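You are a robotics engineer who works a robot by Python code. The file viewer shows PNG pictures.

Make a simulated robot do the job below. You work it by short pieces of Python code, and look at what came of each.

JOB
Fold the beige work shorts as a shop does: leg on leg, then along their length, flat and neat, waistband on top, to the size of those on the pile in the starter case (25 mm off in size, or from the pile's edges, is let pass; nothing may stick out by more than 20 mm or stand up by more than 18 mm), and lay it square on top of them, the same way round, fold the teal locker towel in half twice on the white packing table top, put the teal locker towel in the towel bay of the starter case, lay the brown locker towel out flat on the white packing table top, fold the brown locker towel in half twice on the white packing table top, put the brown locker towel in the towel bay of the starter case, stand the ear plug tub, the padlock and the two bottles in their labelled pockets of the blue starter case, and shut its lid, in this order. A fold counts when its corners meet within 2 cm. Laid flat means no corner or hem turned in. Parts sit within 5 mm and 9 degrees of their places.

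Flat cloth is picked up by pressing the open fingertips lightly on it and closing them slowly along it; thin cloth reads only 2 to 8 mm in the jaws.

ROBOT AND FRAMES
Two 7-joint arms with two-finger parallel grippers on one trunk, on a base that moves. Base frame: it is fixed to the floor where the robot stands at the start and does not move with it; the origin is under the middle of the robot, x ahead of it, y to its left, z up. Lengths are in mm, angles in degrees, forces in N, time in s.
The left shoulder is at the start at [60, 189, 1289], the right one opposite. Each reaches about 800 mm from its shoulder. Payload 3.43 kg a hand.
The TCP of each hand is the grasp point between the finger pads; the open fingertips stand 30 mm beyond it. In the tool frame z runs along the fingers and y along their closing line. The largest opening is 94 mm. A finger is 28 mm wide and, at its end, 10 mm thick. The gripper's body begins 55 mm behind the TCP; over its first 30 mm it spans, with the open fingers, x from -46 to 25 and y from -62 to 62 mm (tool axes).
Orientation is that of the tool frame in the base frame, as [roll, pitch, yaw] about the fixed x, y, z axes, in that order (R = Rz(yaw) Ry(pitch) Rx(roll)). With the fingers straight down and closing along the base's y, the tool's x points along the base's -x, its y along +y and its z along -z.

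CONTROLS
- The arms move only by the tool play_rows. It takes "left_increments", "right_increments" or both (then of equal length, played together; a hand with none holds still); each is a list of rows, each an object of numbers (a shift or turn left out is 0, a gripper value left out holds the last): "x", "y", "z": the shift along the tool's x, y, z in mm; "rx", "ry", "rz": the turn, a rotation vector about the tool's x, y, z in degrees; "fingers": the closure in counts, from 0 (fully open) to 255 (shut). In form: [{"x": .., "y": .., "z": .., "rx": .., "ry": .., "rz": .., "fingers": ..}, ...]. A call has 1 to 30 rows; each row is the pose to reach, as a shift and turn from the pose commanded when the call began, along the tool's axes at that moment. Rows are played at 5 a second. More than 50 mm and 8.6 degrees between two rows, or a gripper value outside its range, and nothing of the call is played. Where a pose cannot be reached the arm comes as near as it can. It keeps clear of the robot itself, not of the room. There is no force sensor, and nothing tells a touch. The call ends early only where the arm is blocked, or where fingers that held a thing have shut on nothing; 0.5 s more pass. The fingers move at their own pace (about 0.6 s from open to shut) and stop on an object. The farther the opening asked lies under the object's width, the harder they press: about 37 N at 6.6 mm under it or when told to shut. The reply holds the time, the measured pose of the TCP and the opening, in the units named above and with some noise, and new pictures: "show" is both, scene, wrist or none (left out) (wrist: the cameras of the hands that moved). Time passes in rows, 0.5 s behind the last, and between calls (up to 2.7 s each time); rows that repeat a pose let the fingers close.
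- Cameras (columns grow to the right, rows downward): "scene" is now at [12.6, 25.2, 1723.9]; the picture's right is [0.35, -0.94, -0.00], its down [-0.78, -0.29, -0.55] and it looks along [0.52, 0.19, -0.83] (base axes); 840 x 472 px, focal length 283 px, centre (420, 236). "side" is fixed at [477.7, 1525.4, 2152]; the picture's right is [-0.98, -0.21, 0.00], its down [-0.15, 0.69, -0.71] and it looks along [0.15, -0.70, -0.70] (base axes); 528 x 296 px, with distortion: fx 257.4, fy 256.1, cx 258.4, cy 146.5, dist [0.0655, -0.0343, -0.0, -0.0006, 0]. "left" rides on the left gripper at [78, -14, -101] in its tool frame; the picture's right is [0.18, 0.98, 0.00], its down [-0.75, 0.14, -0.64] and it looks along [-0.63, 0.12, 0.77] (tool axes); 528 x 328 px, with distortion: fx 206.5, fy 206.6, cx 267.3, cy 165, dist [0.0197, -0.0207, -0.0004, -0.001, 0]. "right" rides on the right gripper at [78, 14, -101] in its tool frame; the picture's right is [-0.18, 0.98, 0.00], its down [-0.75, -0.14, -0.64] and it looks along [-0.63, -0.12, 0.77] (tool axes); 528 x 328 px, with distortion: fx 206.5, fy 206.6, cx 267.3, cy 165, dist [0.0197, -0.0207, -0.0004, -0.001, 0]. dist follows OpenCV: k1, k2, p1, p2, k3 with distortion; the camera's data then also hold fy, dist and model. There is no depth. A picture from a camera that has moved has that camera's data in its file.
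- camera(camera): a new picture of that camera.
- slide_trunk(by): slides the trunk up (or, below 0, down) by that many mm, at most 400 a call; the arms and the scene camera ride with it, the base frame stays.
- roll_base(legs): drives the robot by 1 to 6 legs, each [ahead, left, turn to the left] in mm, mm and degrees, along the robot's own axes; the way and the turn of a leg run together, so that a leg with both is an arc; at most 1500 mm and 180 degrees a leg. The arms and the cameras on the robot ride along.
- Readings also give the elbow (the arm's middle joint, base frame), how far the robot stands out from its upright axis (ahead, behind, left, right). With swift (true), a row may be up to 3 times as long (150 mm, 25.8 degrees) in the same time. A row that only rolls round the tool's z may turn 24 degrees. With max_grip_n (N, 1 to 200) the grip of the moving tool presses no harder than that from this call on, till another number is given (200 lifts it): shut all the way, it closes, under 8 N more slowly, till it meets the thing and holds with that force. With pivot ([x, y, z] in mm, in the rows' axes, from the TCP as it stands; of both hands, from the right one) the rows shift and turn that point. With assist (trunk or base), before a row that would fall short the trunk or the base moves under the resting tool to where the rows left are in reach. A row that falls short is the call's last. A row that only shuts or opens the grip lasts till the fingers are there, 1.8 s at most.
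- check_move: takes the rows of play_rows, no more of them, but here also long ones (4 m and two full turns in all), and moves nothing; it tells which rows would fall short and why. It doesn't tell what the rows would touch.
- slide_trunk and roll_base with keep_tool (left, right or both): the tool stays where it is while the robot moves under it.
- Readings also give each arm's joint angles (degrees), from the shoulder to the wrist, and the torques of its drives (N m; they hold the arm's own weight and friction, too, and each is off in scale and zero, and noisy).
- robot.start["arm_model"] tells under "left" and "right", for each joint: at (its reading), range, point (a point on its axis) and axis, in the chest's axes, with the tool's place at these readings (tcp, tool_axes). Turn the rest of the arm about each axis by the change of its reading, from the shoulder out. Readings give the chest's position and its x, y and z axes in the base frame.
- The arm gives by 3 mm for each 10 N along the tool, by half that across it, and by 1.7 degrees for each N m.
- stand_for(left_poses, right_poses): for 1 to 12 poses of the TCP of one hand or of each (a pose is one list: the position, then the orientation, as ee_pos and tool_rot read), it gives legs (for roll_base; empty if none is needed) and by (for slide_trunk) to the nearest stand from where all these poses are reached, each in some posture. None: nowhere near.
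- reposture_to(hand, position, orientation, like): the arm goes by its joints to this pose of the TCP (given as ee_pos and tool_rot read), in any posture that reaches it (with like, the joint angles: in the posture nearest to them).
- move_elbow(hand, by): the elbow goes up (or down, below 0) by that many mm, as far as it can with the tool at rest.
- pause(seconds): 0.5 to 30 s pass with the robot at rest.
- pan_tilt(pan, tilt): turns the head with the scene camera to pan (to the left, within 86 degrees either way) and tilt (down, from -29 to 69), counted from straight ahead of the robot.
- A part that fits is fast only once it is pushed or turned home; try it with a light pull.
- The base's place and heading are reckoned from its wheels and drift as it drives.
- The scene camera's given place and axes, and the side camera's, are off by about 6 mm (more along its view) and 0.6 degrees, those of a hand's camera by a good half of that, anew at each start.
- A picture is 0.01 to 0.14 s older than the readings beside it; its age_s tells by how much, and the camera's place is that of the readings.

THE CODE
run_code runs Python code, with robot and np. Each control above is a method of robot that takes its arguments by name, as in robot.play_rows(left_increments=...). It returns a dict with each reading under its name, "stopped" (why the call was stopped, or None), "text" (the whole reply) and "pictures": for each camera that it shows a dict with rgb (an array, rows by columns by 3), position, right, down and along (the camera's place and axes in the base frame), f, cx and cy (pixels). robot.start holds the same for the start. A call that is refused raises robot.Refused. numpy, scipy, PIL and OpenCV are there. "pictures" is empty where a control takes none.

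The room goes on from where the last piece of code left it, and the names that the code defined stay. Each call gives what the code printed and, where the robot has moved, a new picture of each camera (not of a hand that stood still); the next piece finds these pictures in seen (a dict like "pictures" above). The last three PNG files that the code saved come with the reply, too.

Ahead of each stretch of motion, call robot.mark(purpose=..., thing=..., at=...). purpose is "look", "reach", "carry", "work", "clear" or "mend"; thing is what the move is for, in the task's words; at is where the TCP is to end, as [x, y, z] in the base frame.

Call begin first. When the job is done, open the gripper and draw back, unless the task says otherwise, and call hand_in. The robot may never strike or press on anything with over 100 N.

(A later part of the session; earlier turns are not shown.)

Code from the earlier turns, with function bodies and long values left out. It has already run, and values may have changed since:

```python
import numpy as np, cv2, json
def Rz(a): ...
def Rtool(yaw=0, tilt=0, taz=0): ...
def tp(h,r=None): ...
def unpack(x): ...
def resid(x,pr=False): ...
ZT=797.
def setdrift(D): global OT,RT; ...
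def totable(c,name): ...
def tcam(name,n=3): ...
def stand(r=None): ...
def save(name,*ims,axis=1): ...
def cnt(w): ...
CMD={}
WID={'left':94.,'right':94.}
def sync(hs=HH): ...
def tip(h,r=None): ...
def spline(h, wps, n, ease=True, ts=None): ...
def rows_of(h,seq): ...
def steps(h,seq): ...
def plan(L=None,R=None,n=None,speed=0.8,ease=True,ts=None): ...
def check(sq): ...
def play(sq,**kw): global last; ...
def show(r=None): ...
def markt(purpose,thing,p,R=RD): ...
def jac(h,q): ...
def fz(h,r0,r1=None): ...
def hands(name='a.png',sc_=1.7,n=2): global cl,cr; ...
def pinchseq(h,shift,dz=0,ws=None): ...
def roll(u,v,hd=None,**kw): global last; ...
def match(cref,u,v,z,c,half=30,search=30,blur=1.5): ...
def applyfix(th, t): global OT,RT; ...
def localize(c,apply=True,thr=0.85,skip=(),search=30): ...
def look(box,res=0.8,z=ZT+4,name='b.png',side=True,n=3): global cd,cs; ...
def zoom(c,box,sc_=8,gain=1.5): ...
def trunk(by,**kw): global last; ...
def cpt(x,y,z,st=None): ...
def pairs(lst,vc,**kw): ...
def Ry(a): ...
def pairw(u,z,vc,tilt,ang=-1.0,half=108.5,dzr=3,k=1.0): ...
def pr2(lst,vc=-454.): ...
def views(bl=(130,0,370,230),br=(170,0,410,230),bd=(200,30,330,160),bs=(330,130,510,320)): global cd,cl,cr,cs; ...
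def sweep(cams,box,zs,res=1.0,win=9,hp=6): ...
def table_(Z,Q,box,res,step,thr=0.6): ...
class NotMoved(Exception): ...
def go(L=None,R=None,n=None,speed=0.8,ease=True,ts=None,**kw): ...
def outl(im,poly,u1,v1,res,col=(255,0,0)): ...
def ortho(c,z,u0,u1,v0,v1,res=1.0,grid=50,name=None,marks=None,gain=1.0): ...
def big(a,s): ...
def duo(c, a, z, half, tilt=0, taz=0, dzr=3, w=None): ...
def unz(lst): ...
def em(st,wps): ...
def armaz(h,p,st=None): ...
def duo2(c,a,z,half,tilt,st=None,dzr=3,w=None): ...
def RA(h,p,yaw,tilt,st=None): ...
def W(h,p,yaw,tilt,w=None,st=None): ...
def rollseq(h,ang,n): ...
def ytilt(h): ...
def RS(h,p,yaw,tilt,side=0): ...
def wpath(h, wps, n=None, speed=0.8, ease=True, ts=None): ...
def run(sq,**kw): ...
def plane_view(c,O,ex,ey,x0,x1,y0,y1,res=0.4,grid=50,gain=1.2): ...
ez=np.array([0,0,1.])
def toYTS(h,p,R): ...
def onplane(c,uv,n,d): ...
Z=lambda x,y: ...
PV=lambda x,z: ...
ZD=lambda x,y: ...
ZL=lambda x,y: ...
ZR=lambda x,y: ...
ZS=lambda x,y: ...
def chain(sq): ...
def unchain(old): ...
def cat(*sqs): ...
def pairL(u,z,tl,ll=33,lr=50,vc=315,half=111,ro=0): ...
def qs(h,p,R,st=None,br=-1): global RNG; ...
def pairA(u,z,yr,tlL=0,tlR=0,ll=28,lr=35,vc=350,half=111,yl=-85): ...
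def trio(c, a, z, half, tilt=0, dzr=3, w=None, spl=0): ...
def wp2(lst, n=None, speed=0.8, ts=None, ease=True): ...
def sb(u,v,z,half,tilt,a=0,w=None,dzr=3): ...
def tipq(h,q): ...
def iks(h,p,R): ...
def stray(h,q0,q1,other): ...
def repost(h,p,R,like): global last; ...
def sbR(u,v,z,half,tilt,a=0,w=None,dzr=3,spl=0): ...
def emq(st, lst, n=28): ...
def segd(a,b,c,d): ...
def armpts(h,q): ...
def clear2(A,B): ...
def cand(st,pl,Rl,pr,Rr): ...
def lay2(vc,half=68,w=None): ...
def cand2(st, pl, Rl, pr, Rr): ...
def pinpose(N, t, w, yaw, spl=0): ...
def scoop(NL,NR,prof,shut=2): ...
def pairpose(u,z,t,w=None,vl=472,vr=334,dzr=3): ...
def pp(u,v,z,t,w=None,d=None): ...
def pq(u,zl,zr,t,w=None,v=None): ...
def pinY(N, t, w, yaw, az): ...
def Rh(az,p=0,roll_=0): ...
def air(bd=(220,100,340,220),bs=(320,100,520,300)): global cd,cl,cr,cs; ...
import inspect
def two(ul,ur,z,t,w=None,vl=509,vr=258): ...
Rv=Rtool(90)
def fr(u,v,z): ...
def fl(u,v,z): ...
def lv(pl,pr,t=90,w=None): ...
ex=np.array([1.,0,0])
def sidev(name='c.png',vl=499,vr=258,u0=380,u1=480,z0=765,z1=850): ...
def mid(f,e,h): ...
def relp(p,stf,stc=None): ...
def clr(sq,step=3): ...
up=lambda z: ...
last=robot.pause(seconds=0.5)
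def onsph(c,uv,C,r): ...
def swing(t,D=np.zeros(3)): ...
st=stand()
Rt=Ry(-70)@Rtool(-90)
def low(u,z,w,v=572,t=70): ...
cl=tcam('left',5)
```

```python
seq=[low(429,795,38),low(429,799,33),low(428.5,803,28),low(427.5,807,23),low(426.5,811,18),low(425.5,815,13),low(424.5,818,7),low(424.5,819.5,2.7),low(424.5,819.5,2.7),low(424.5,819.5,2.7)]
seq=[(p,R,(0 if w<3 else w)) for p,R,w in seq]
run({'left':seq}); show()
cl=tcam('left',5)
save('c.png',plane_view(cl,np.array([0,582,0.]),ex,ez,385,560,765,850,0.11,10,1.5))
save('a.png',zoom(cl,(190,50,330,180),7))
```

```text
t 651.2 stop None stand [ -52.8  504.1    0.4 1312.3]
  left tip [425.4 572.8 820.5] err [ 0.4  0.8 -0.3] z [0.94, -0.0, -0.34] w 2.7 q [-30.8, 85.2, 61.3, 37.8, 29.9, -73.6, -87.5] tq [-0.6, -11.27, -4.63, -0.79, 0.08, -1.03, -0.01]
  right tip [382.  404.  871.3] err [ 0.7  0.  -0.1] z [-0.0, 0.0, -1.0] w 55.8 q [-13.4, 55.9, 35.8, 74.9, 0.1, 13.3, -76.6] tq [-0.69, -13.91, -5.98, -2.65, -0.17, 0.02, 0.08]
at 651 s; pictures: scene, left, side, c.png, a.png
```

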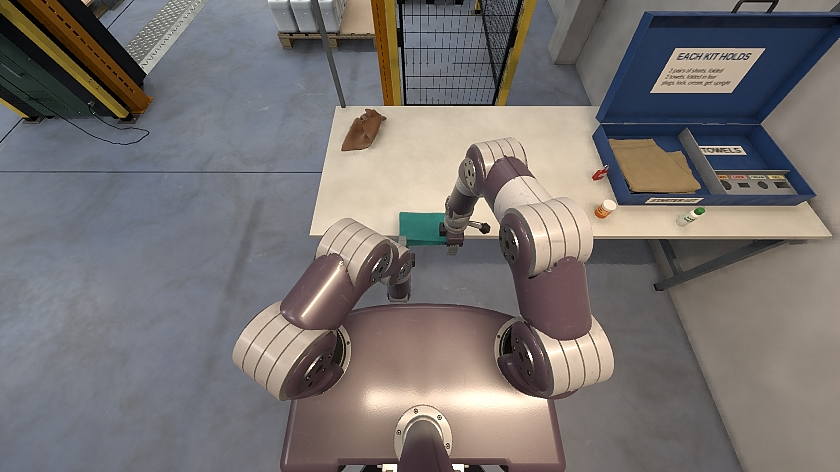

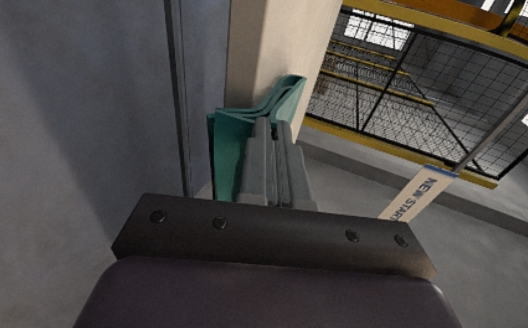

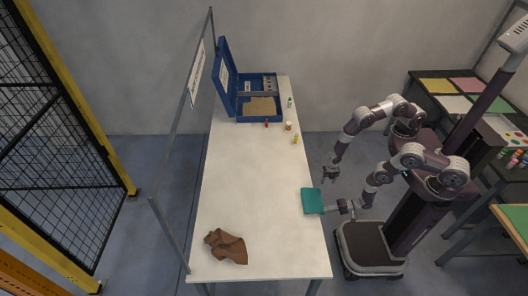

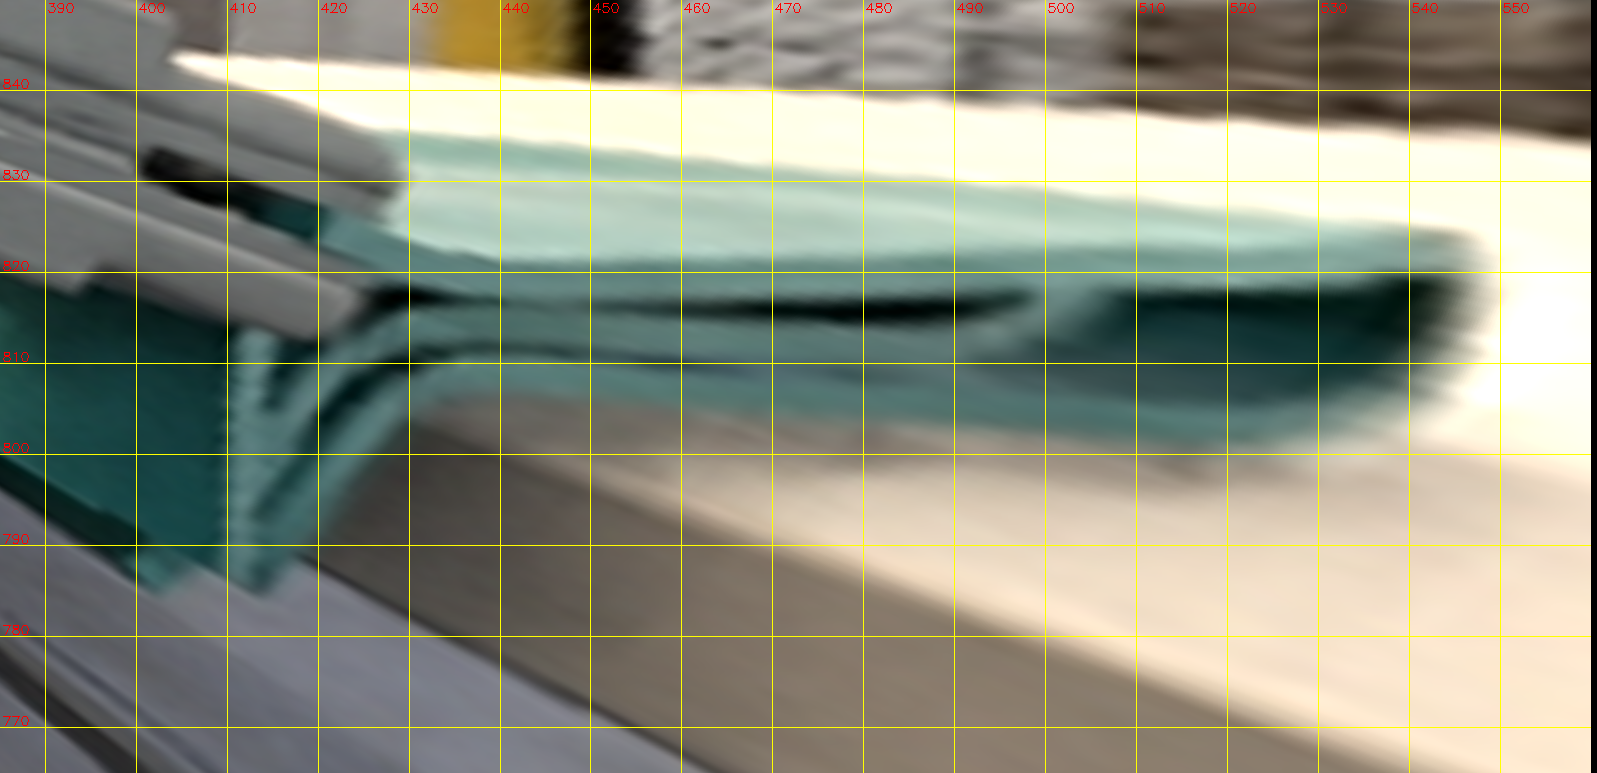

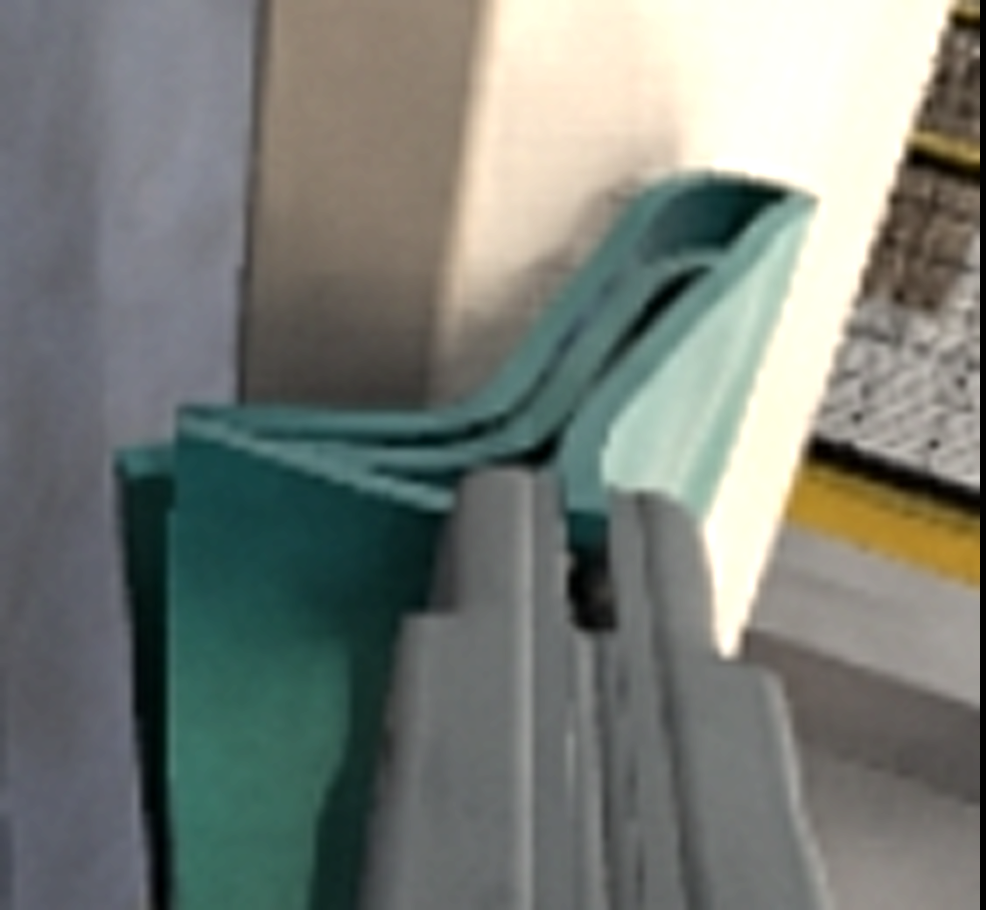

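```python
p0=CMD['left'][0].copy()
go([(p0+[-1,-1,9],None,None),(p0+[-10,-3,11],None,None),(p0+[-12.5,-3,1],None,None)],None,n=7); show()
cl=tcam('left',5)
save('c.png',plane_view(cl,np.array([0,582,0.]),ex,ez,385,560,765,850,0.11,10,1.5))
save('a.png',zoom(cl,(190,50,330,180),7))
look((380,620,380,640),0.4,z=ZT+12,side=False)
```

```text
t 652.9 stop None stand [ -52.8  504.1    0.4 1312.3]
  left tip [412.9 569.5 821.7] err [ 0.4  0.5 -0.1] z [0.94, 0.0, -0.34] w 2.7 q [-33.1, 84.6, 62.5, 38.7, 31.9, -74.9, -86.6] tq [-0.17, -11.47, -4.31, -0.34, -0.03, -0.95, 0.07]
  right tip [382.  404.  871.3] err [ 0.7  0.  -0.1] z [-0.0, 0.0, -1.0] w 55.8 q [-13.4, 55.9, 35.8, 74.9, 0.1, 13.3, -76.6] tq [-0.89, -13.76, -6.14, -2.57, -0.15, 0.04, 0.01]
at 653 s; pictures: scene, left, side, c.png, a.png, b.png
```

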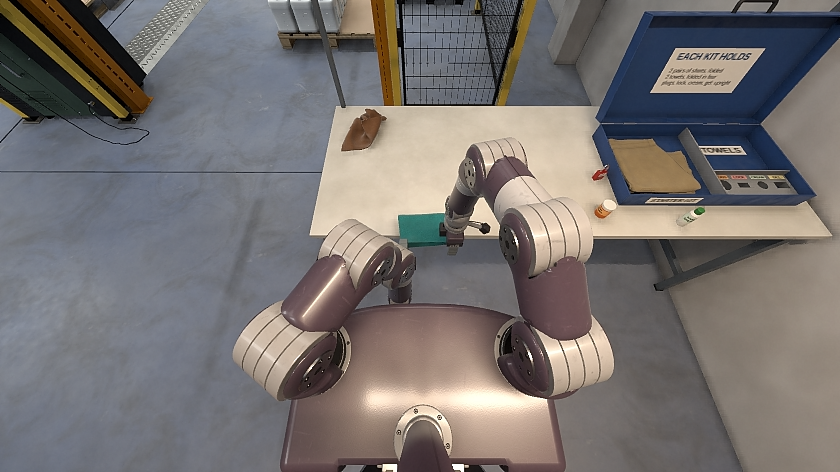

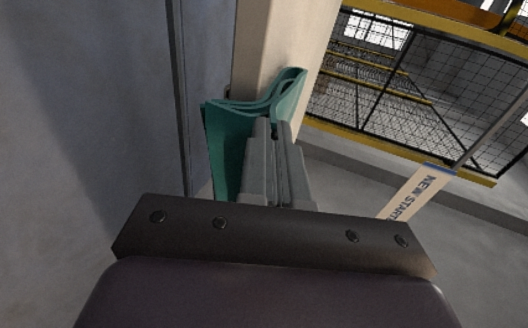

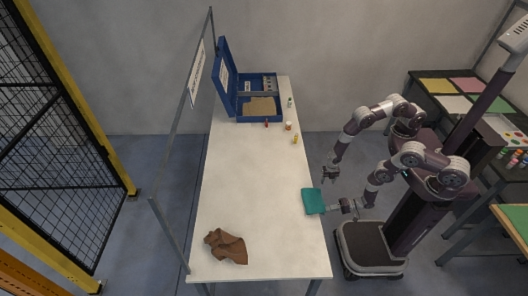

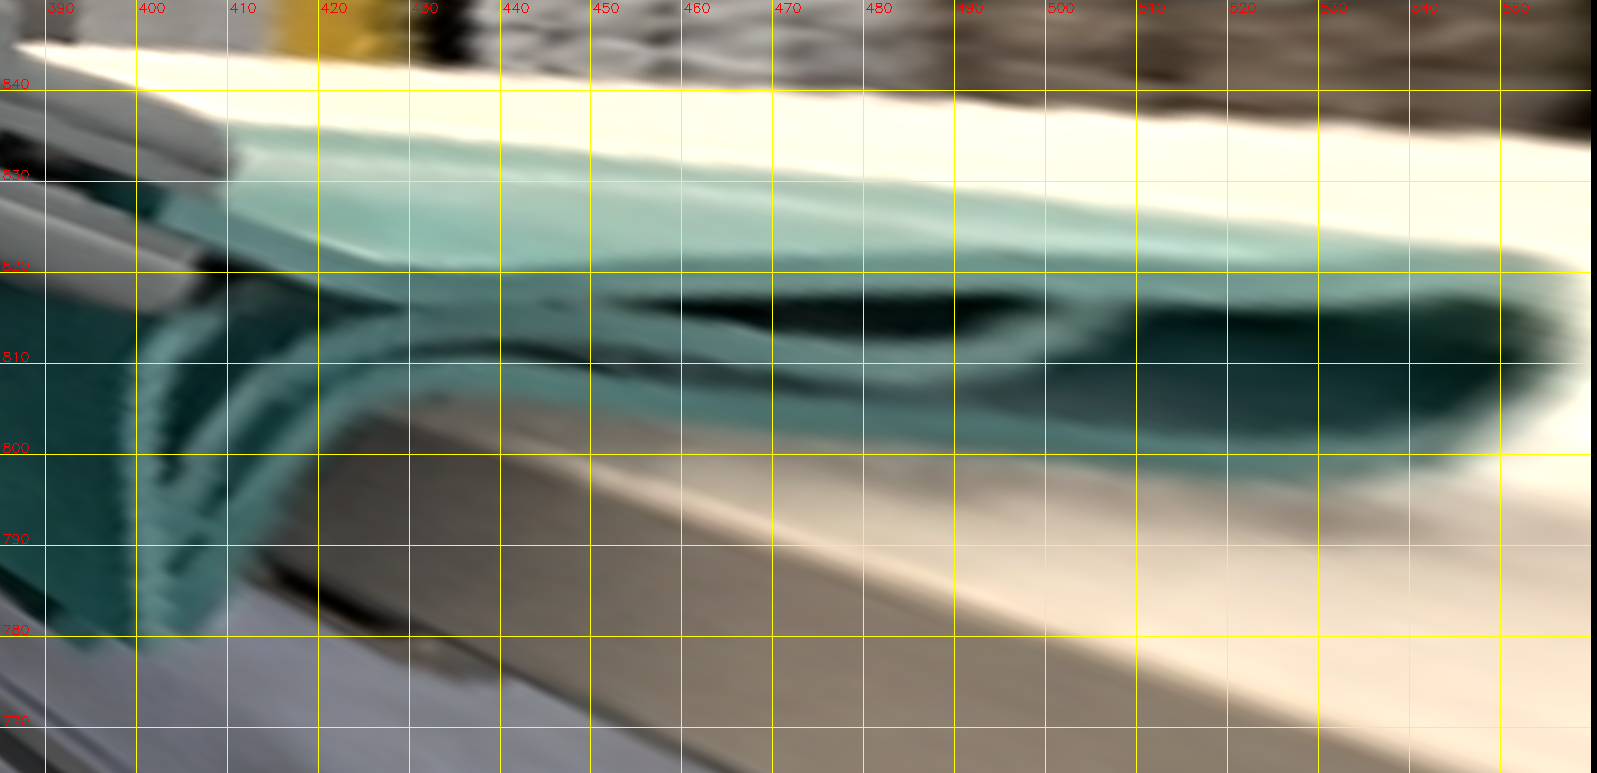

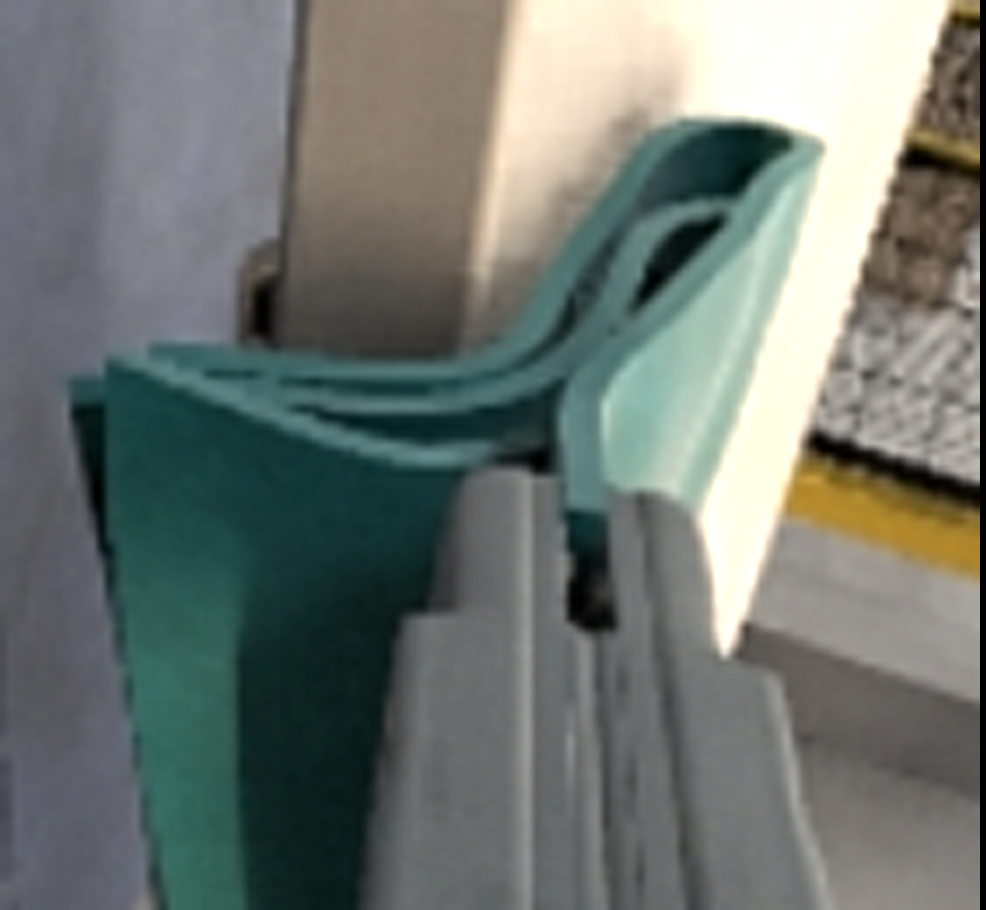

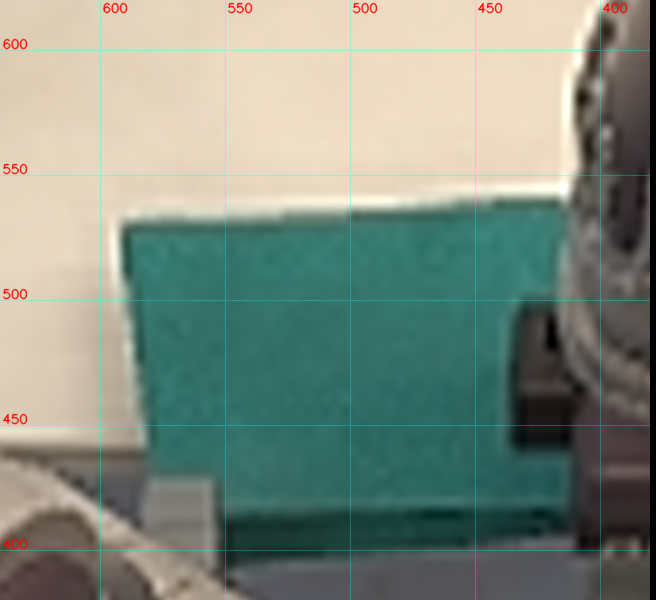

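```python
go(None,[([450,430,868],Rv,42),([497,455,845],Rv,40),([498,456,816],Rv,40)],speed=0.7); show()
cl=tcam('left',3); a0=plane_view(cl,np.array([0,582,0.]),ex,ez,385,585,765,850,0.12,10,1.5)
go(None,[([513,456,815.5],Rz(-1.5)@Rv,40)],n=6); show()
cl=tcam('left',5)
save('c.png',a0,plane_view(cl,np.array([0,582,0.]),ex,ez,385,585,765,850,0.12,10,1.5),axis=0)
look((380,620,380,640),0.4,z=ZT+12,side=False)
```

```text
t 654.7 stop None stand [ -52.8  504.1    0.4 1312.4]
  left tip [412.6 569.6 822.1] err [0.1 0.6 0.3] z [0.94, -0.0, -0.34] w 2.7 q [-33.1, 84.5, 62.6, 38.8, 31.9, -74.9, -86.5] tq [-0.18, -10.03, -4.67, -0.61, 0.16, -0.98, -0.06]
  right tip [499.2 456.3 816.9] err [1.2 0.3 0.9] z [-0.0, -0.0, -1.0] w 40.5 q [-16.0, 94.8, 9.0, 33.4, 0.0, 42.9, -73.9] tq [-0.52, -16.17, -6.89, -4.34, -0.18, -0.25, 0.02]
t 656.4 stop None stand [ -52.8  504.1    0.4 1312.4]
  left tip [412.7 569.5 822. ] err [0.2 0.5 0.2] z [0.94, -0.0, -0.34] w 2.7 q [-33.1, 84.5, 62.5, 38.7, 31.8, -74.8, -86.6] tq [-0.55, -10.19, -3.98, -0.14, 0.16, -0.99, 0.02]
  right tip [514.  457.2 817. ] err [1.  1.2 1.5] z [-0.01, 0.0, -1.0] w 40.5 q [-15.5, 103.5, 1.4, 25.3, 0.1, 49.9, -73.1] tq [-0.72, -15.97, -7.48, -5.38, -0.24, -0.26, 0.03]
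at 656 s; pictures: scene, right, side, c.png, b.png
```

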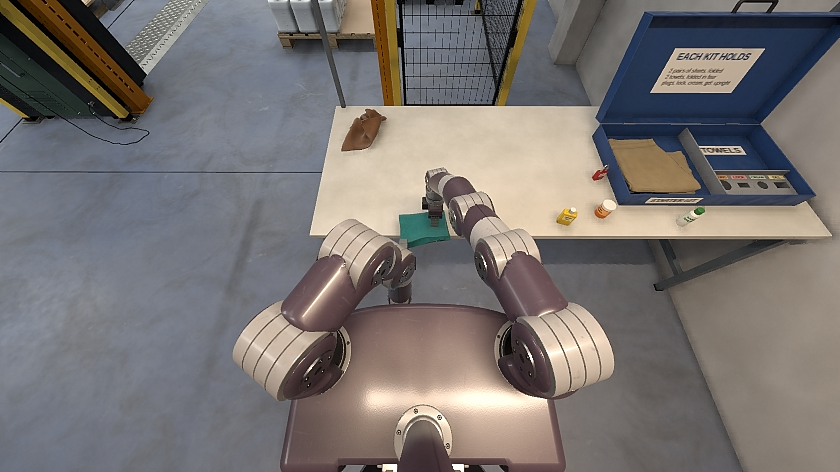

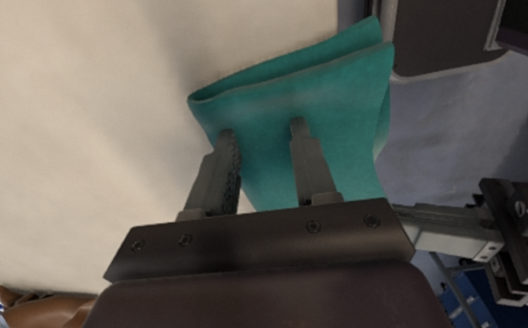

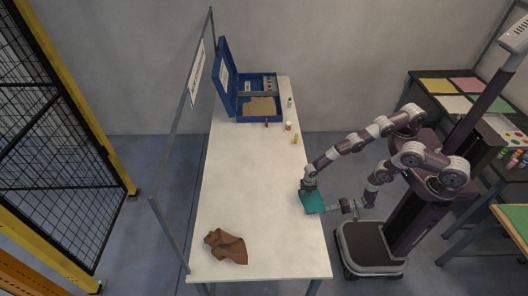

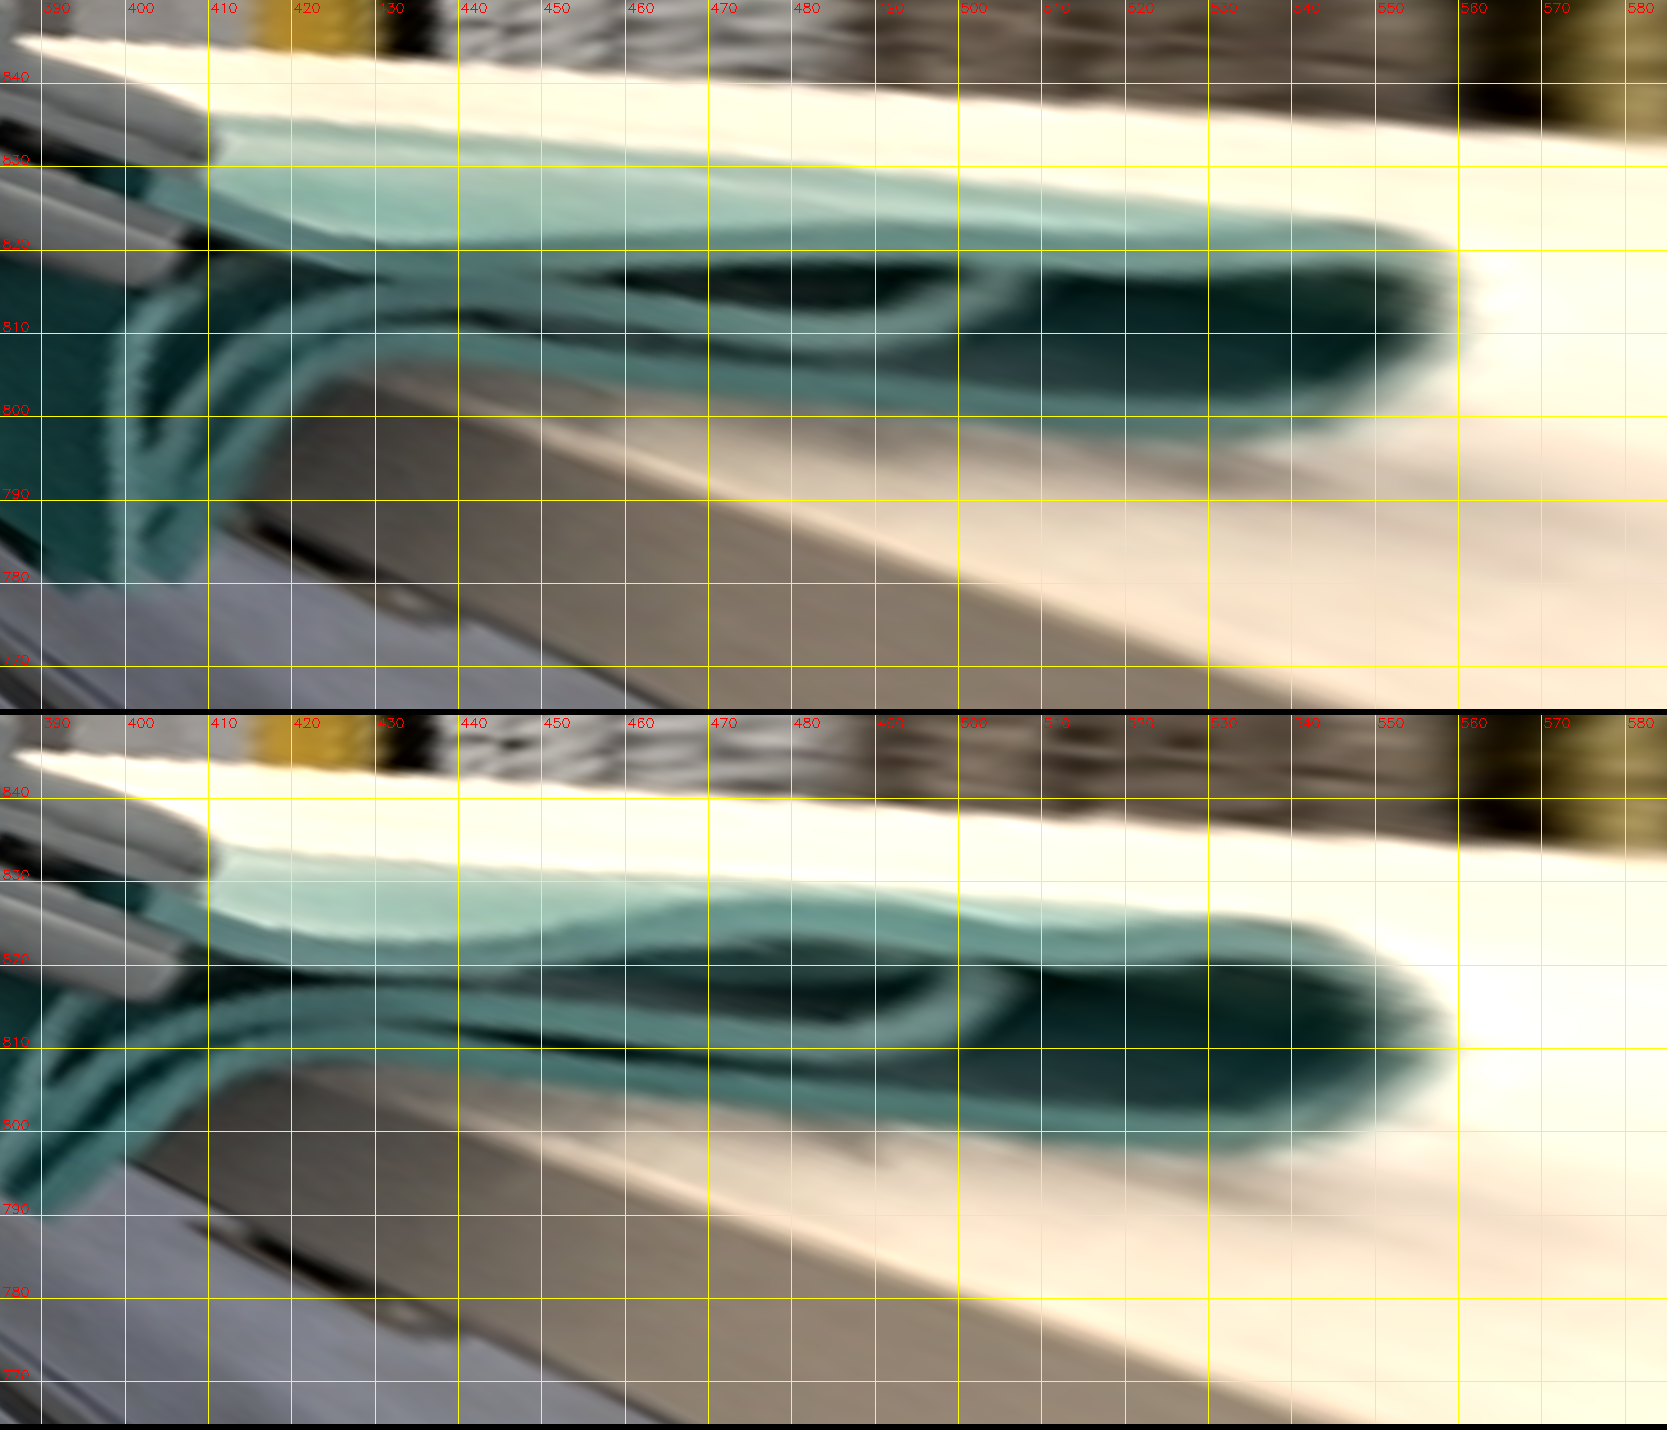

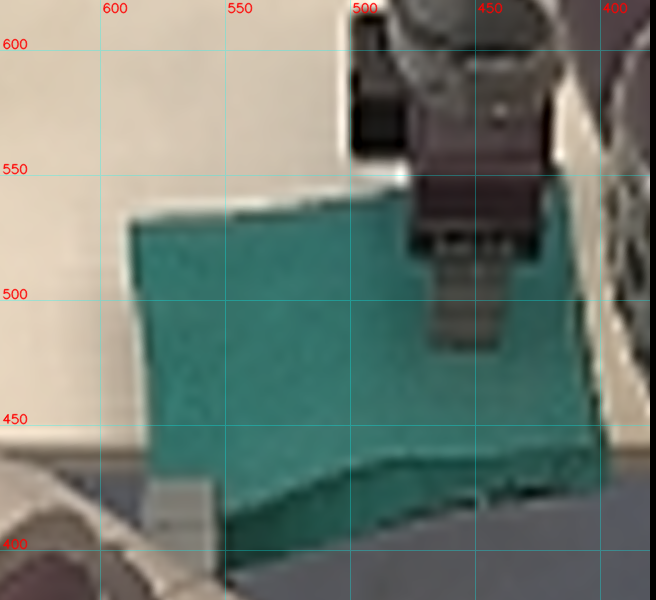

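```python
def nearf(u,v,z,t,w=40): return pinpose([u,v,z],t,w,90)
wl=[nearf(492,462,838,4),nearf(488,510,838,12),nearf(488,528,828,14),nearf(488,528,816.5,14)]
st=stand(); print(cand(st,CMD['left'][0],CMD['left'][1],wl[-1][0],wl[-1][1]))
p0=CMD['left'][0].copy()
go([(p0+[2,0,5],None,None),(p0+[3,1,9],None,None),(p0+[3,1,10],None,None),(p0+[3,1,10],None,None)],wl,n=9,ts=[0.25,0.6,0.8,1]); show()
st=stand(); roll(st[0]+85,st[1],st[2]); show()
cl=tcam('left',5)
save('c.png',plane_view(cl,np.array([0,582,0.]),ex,ez,465,665,785,860,0.12,10,1.5))
save('a.png',zoom(cl,(190,50,330,180),7))
look((420,660,380,640),0.4,z=ZT+12,side=False)
```

```text
([-34.0, 85.0, 64.0, 36.0, 33.0, -74.0, -87.0], [-25.0, 93.0, 2.0, 51.0, -16.0, 22.0, -50.0], np.int64(180))
t 658.5 stop None stand [ -52.8  504.1    0.4 1312.5]
  left tip [415.1 570.8 831.3] err [-0.3  0.8 -0.5] z [0.94, -0.0, -0.34] w 2.7 q [-32.6, 81.6, 63.9, 40.5, 31.3, -75.2, -86.4] tq [-0.17, -10.11, -4.66, -0.46, 0.08, -0.99, -0.05]
  right tip [507.8 529.1 822.4] err [0.4 1.1 1.1] z [0.24, -0.0, -0.97] w 40.5 q [-25.7, 87.4, 17.5, 37.6, -14.2, 25.9, -52.0] tq [-0.95, -15.79, -6.8, -4.19, -0.09, -0.36, -0.01]
t 660.3 stop None stand [  26.9  500.5    0.2 1312.4]
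  left tip [500.7 571.  832.1] err [0. 0. 0.] z [0.94, -0.0, -0.34] w 2.7 q [-32.5, 81.3, 64.1, 40.8, 31.2, -75.2, -86.4] tq [-1.17, -10.37, -4.59, -0.8, 0.16, -1.07, -0.05]
  right tip [593.8 528.4 822.5] err [0. 0. 0.] z [0.24, -0.0, -0.97] w 40.5 q [-25.7, 87.3, 17.7, 37.6, -14.6, 25.5, -51.6] tq [-0.64, -14.67, -7.11, -4.05, -0.16, -0.09, 0.07]
at 660 s; pictures: scene, right, left, side, c.png, a.png, b.png
```

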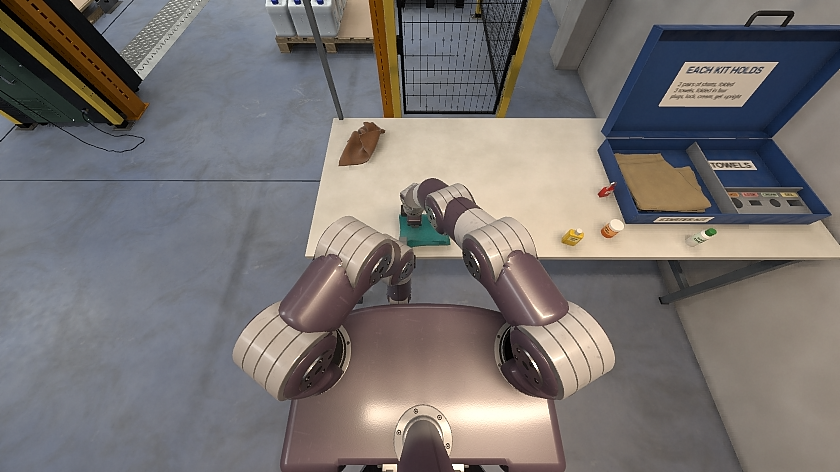

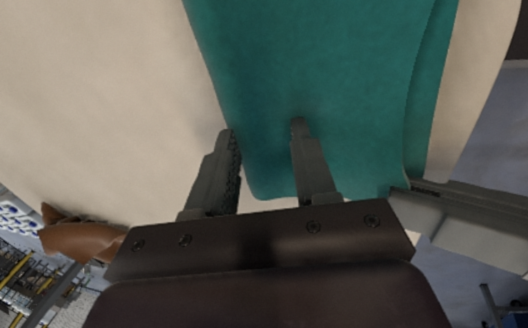

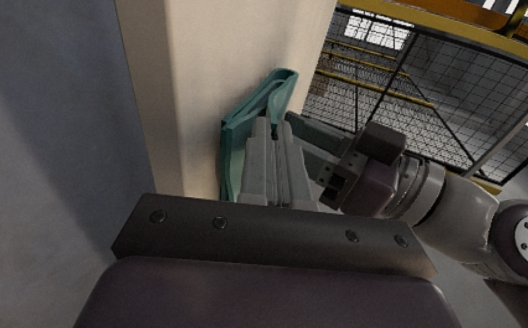

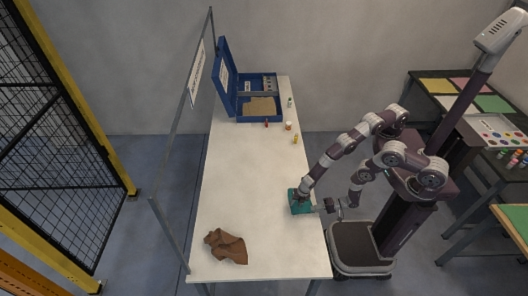

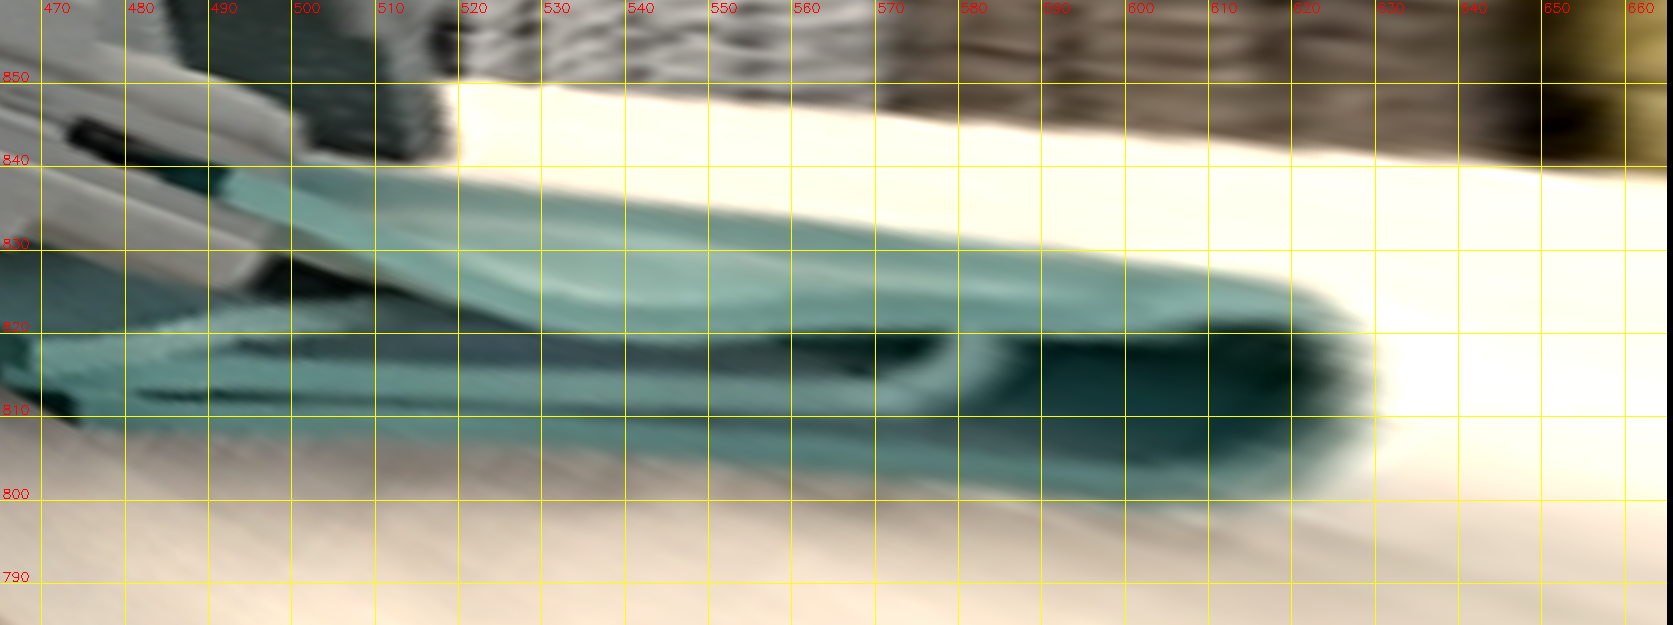

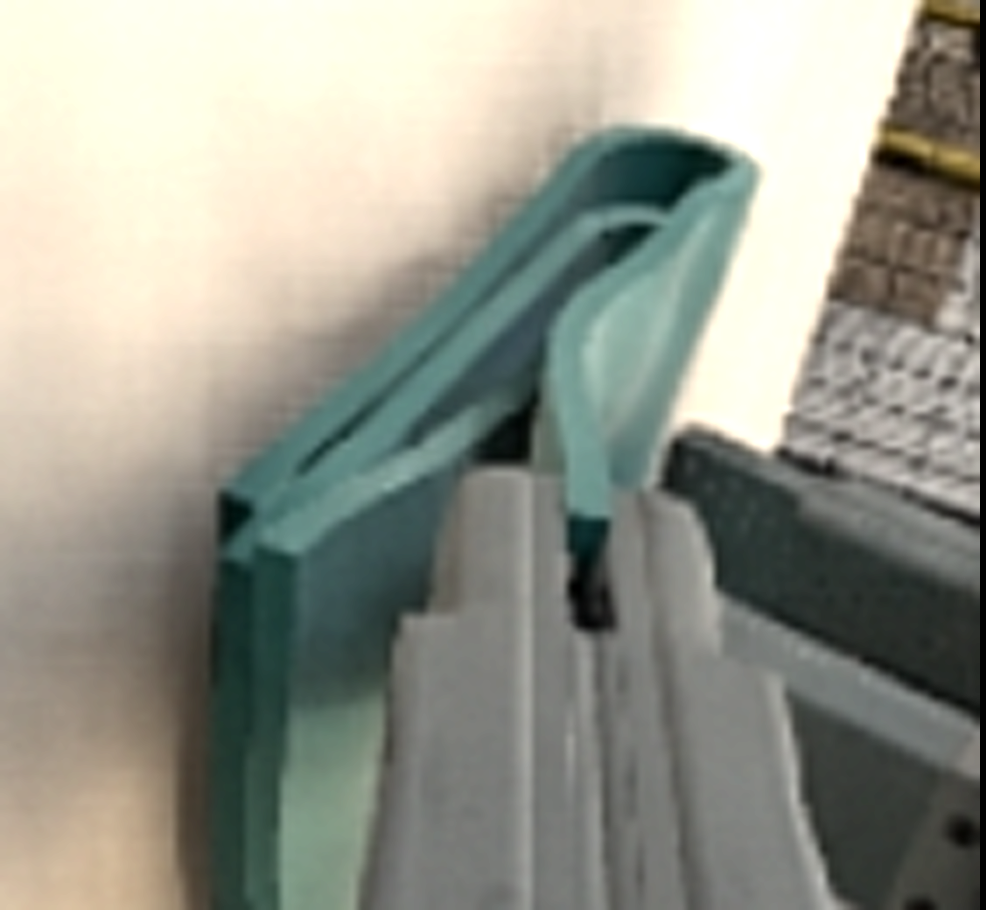

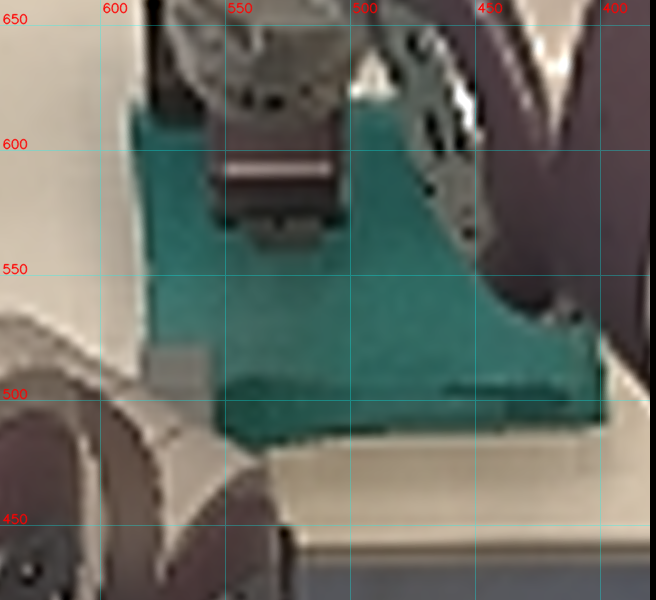

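```python
pr0=CMD['right'][0].copy()
go([([505,571,846],None,None),([503,570,860],None,None),([496,569,850],None,None),([488,569,831],None,None)],[(pr0+[0,0,16],None,None),(pr0+[-8,-25,34],None,None),([565,465,862],Rv,50),([556,440,864],Rv,53)],n=11,ts=[0.22,0.48,0.72,1]); show()
cl=tcam('left',5); cr=tcam('right',4)
save('c.png',plane_view(cl,np.array([0,582,0.]),ex,ez,455,655,785,860,0.12,10,1.5))
save('a.png',zoom(cl,(190,50,330,180),7),ortho(cr,ZT+17,450,650,380,600,0.25,10))
look((420,660,380,640),0.4,z=ZT+12,side=False)
```

```text
t 662.9 stop None stand [  26.8  500.5    0.2 1312.4]
  left tip [488.3 568.2 830.7] err [ 0.3 -0.8 -0.3] z [0.94, -0.0, -0.34] w 2.7 q [-34.8, 81.4, 64.8, 41.4, 33.2, -76.3, -85.4] tq [-0.34, -10.88, -3.97, -0.3, 0.08, -0.96, -0.01]
  right tip [556.3 439.7 864. ] err [ 0.3 -0.3  0. ] z [-0.0, 0.0, -1.0] w 53.7 q [-15.0, 73.2, 21.8, 52.8, 0.3, 32.2, -74.9] tq [-1.15, -15.52, -7.54, -4.15, -0.18, 0.19, 0.09]
at 663 s; pictures: scene, right, left, side, c.png, a.png, b.png
```

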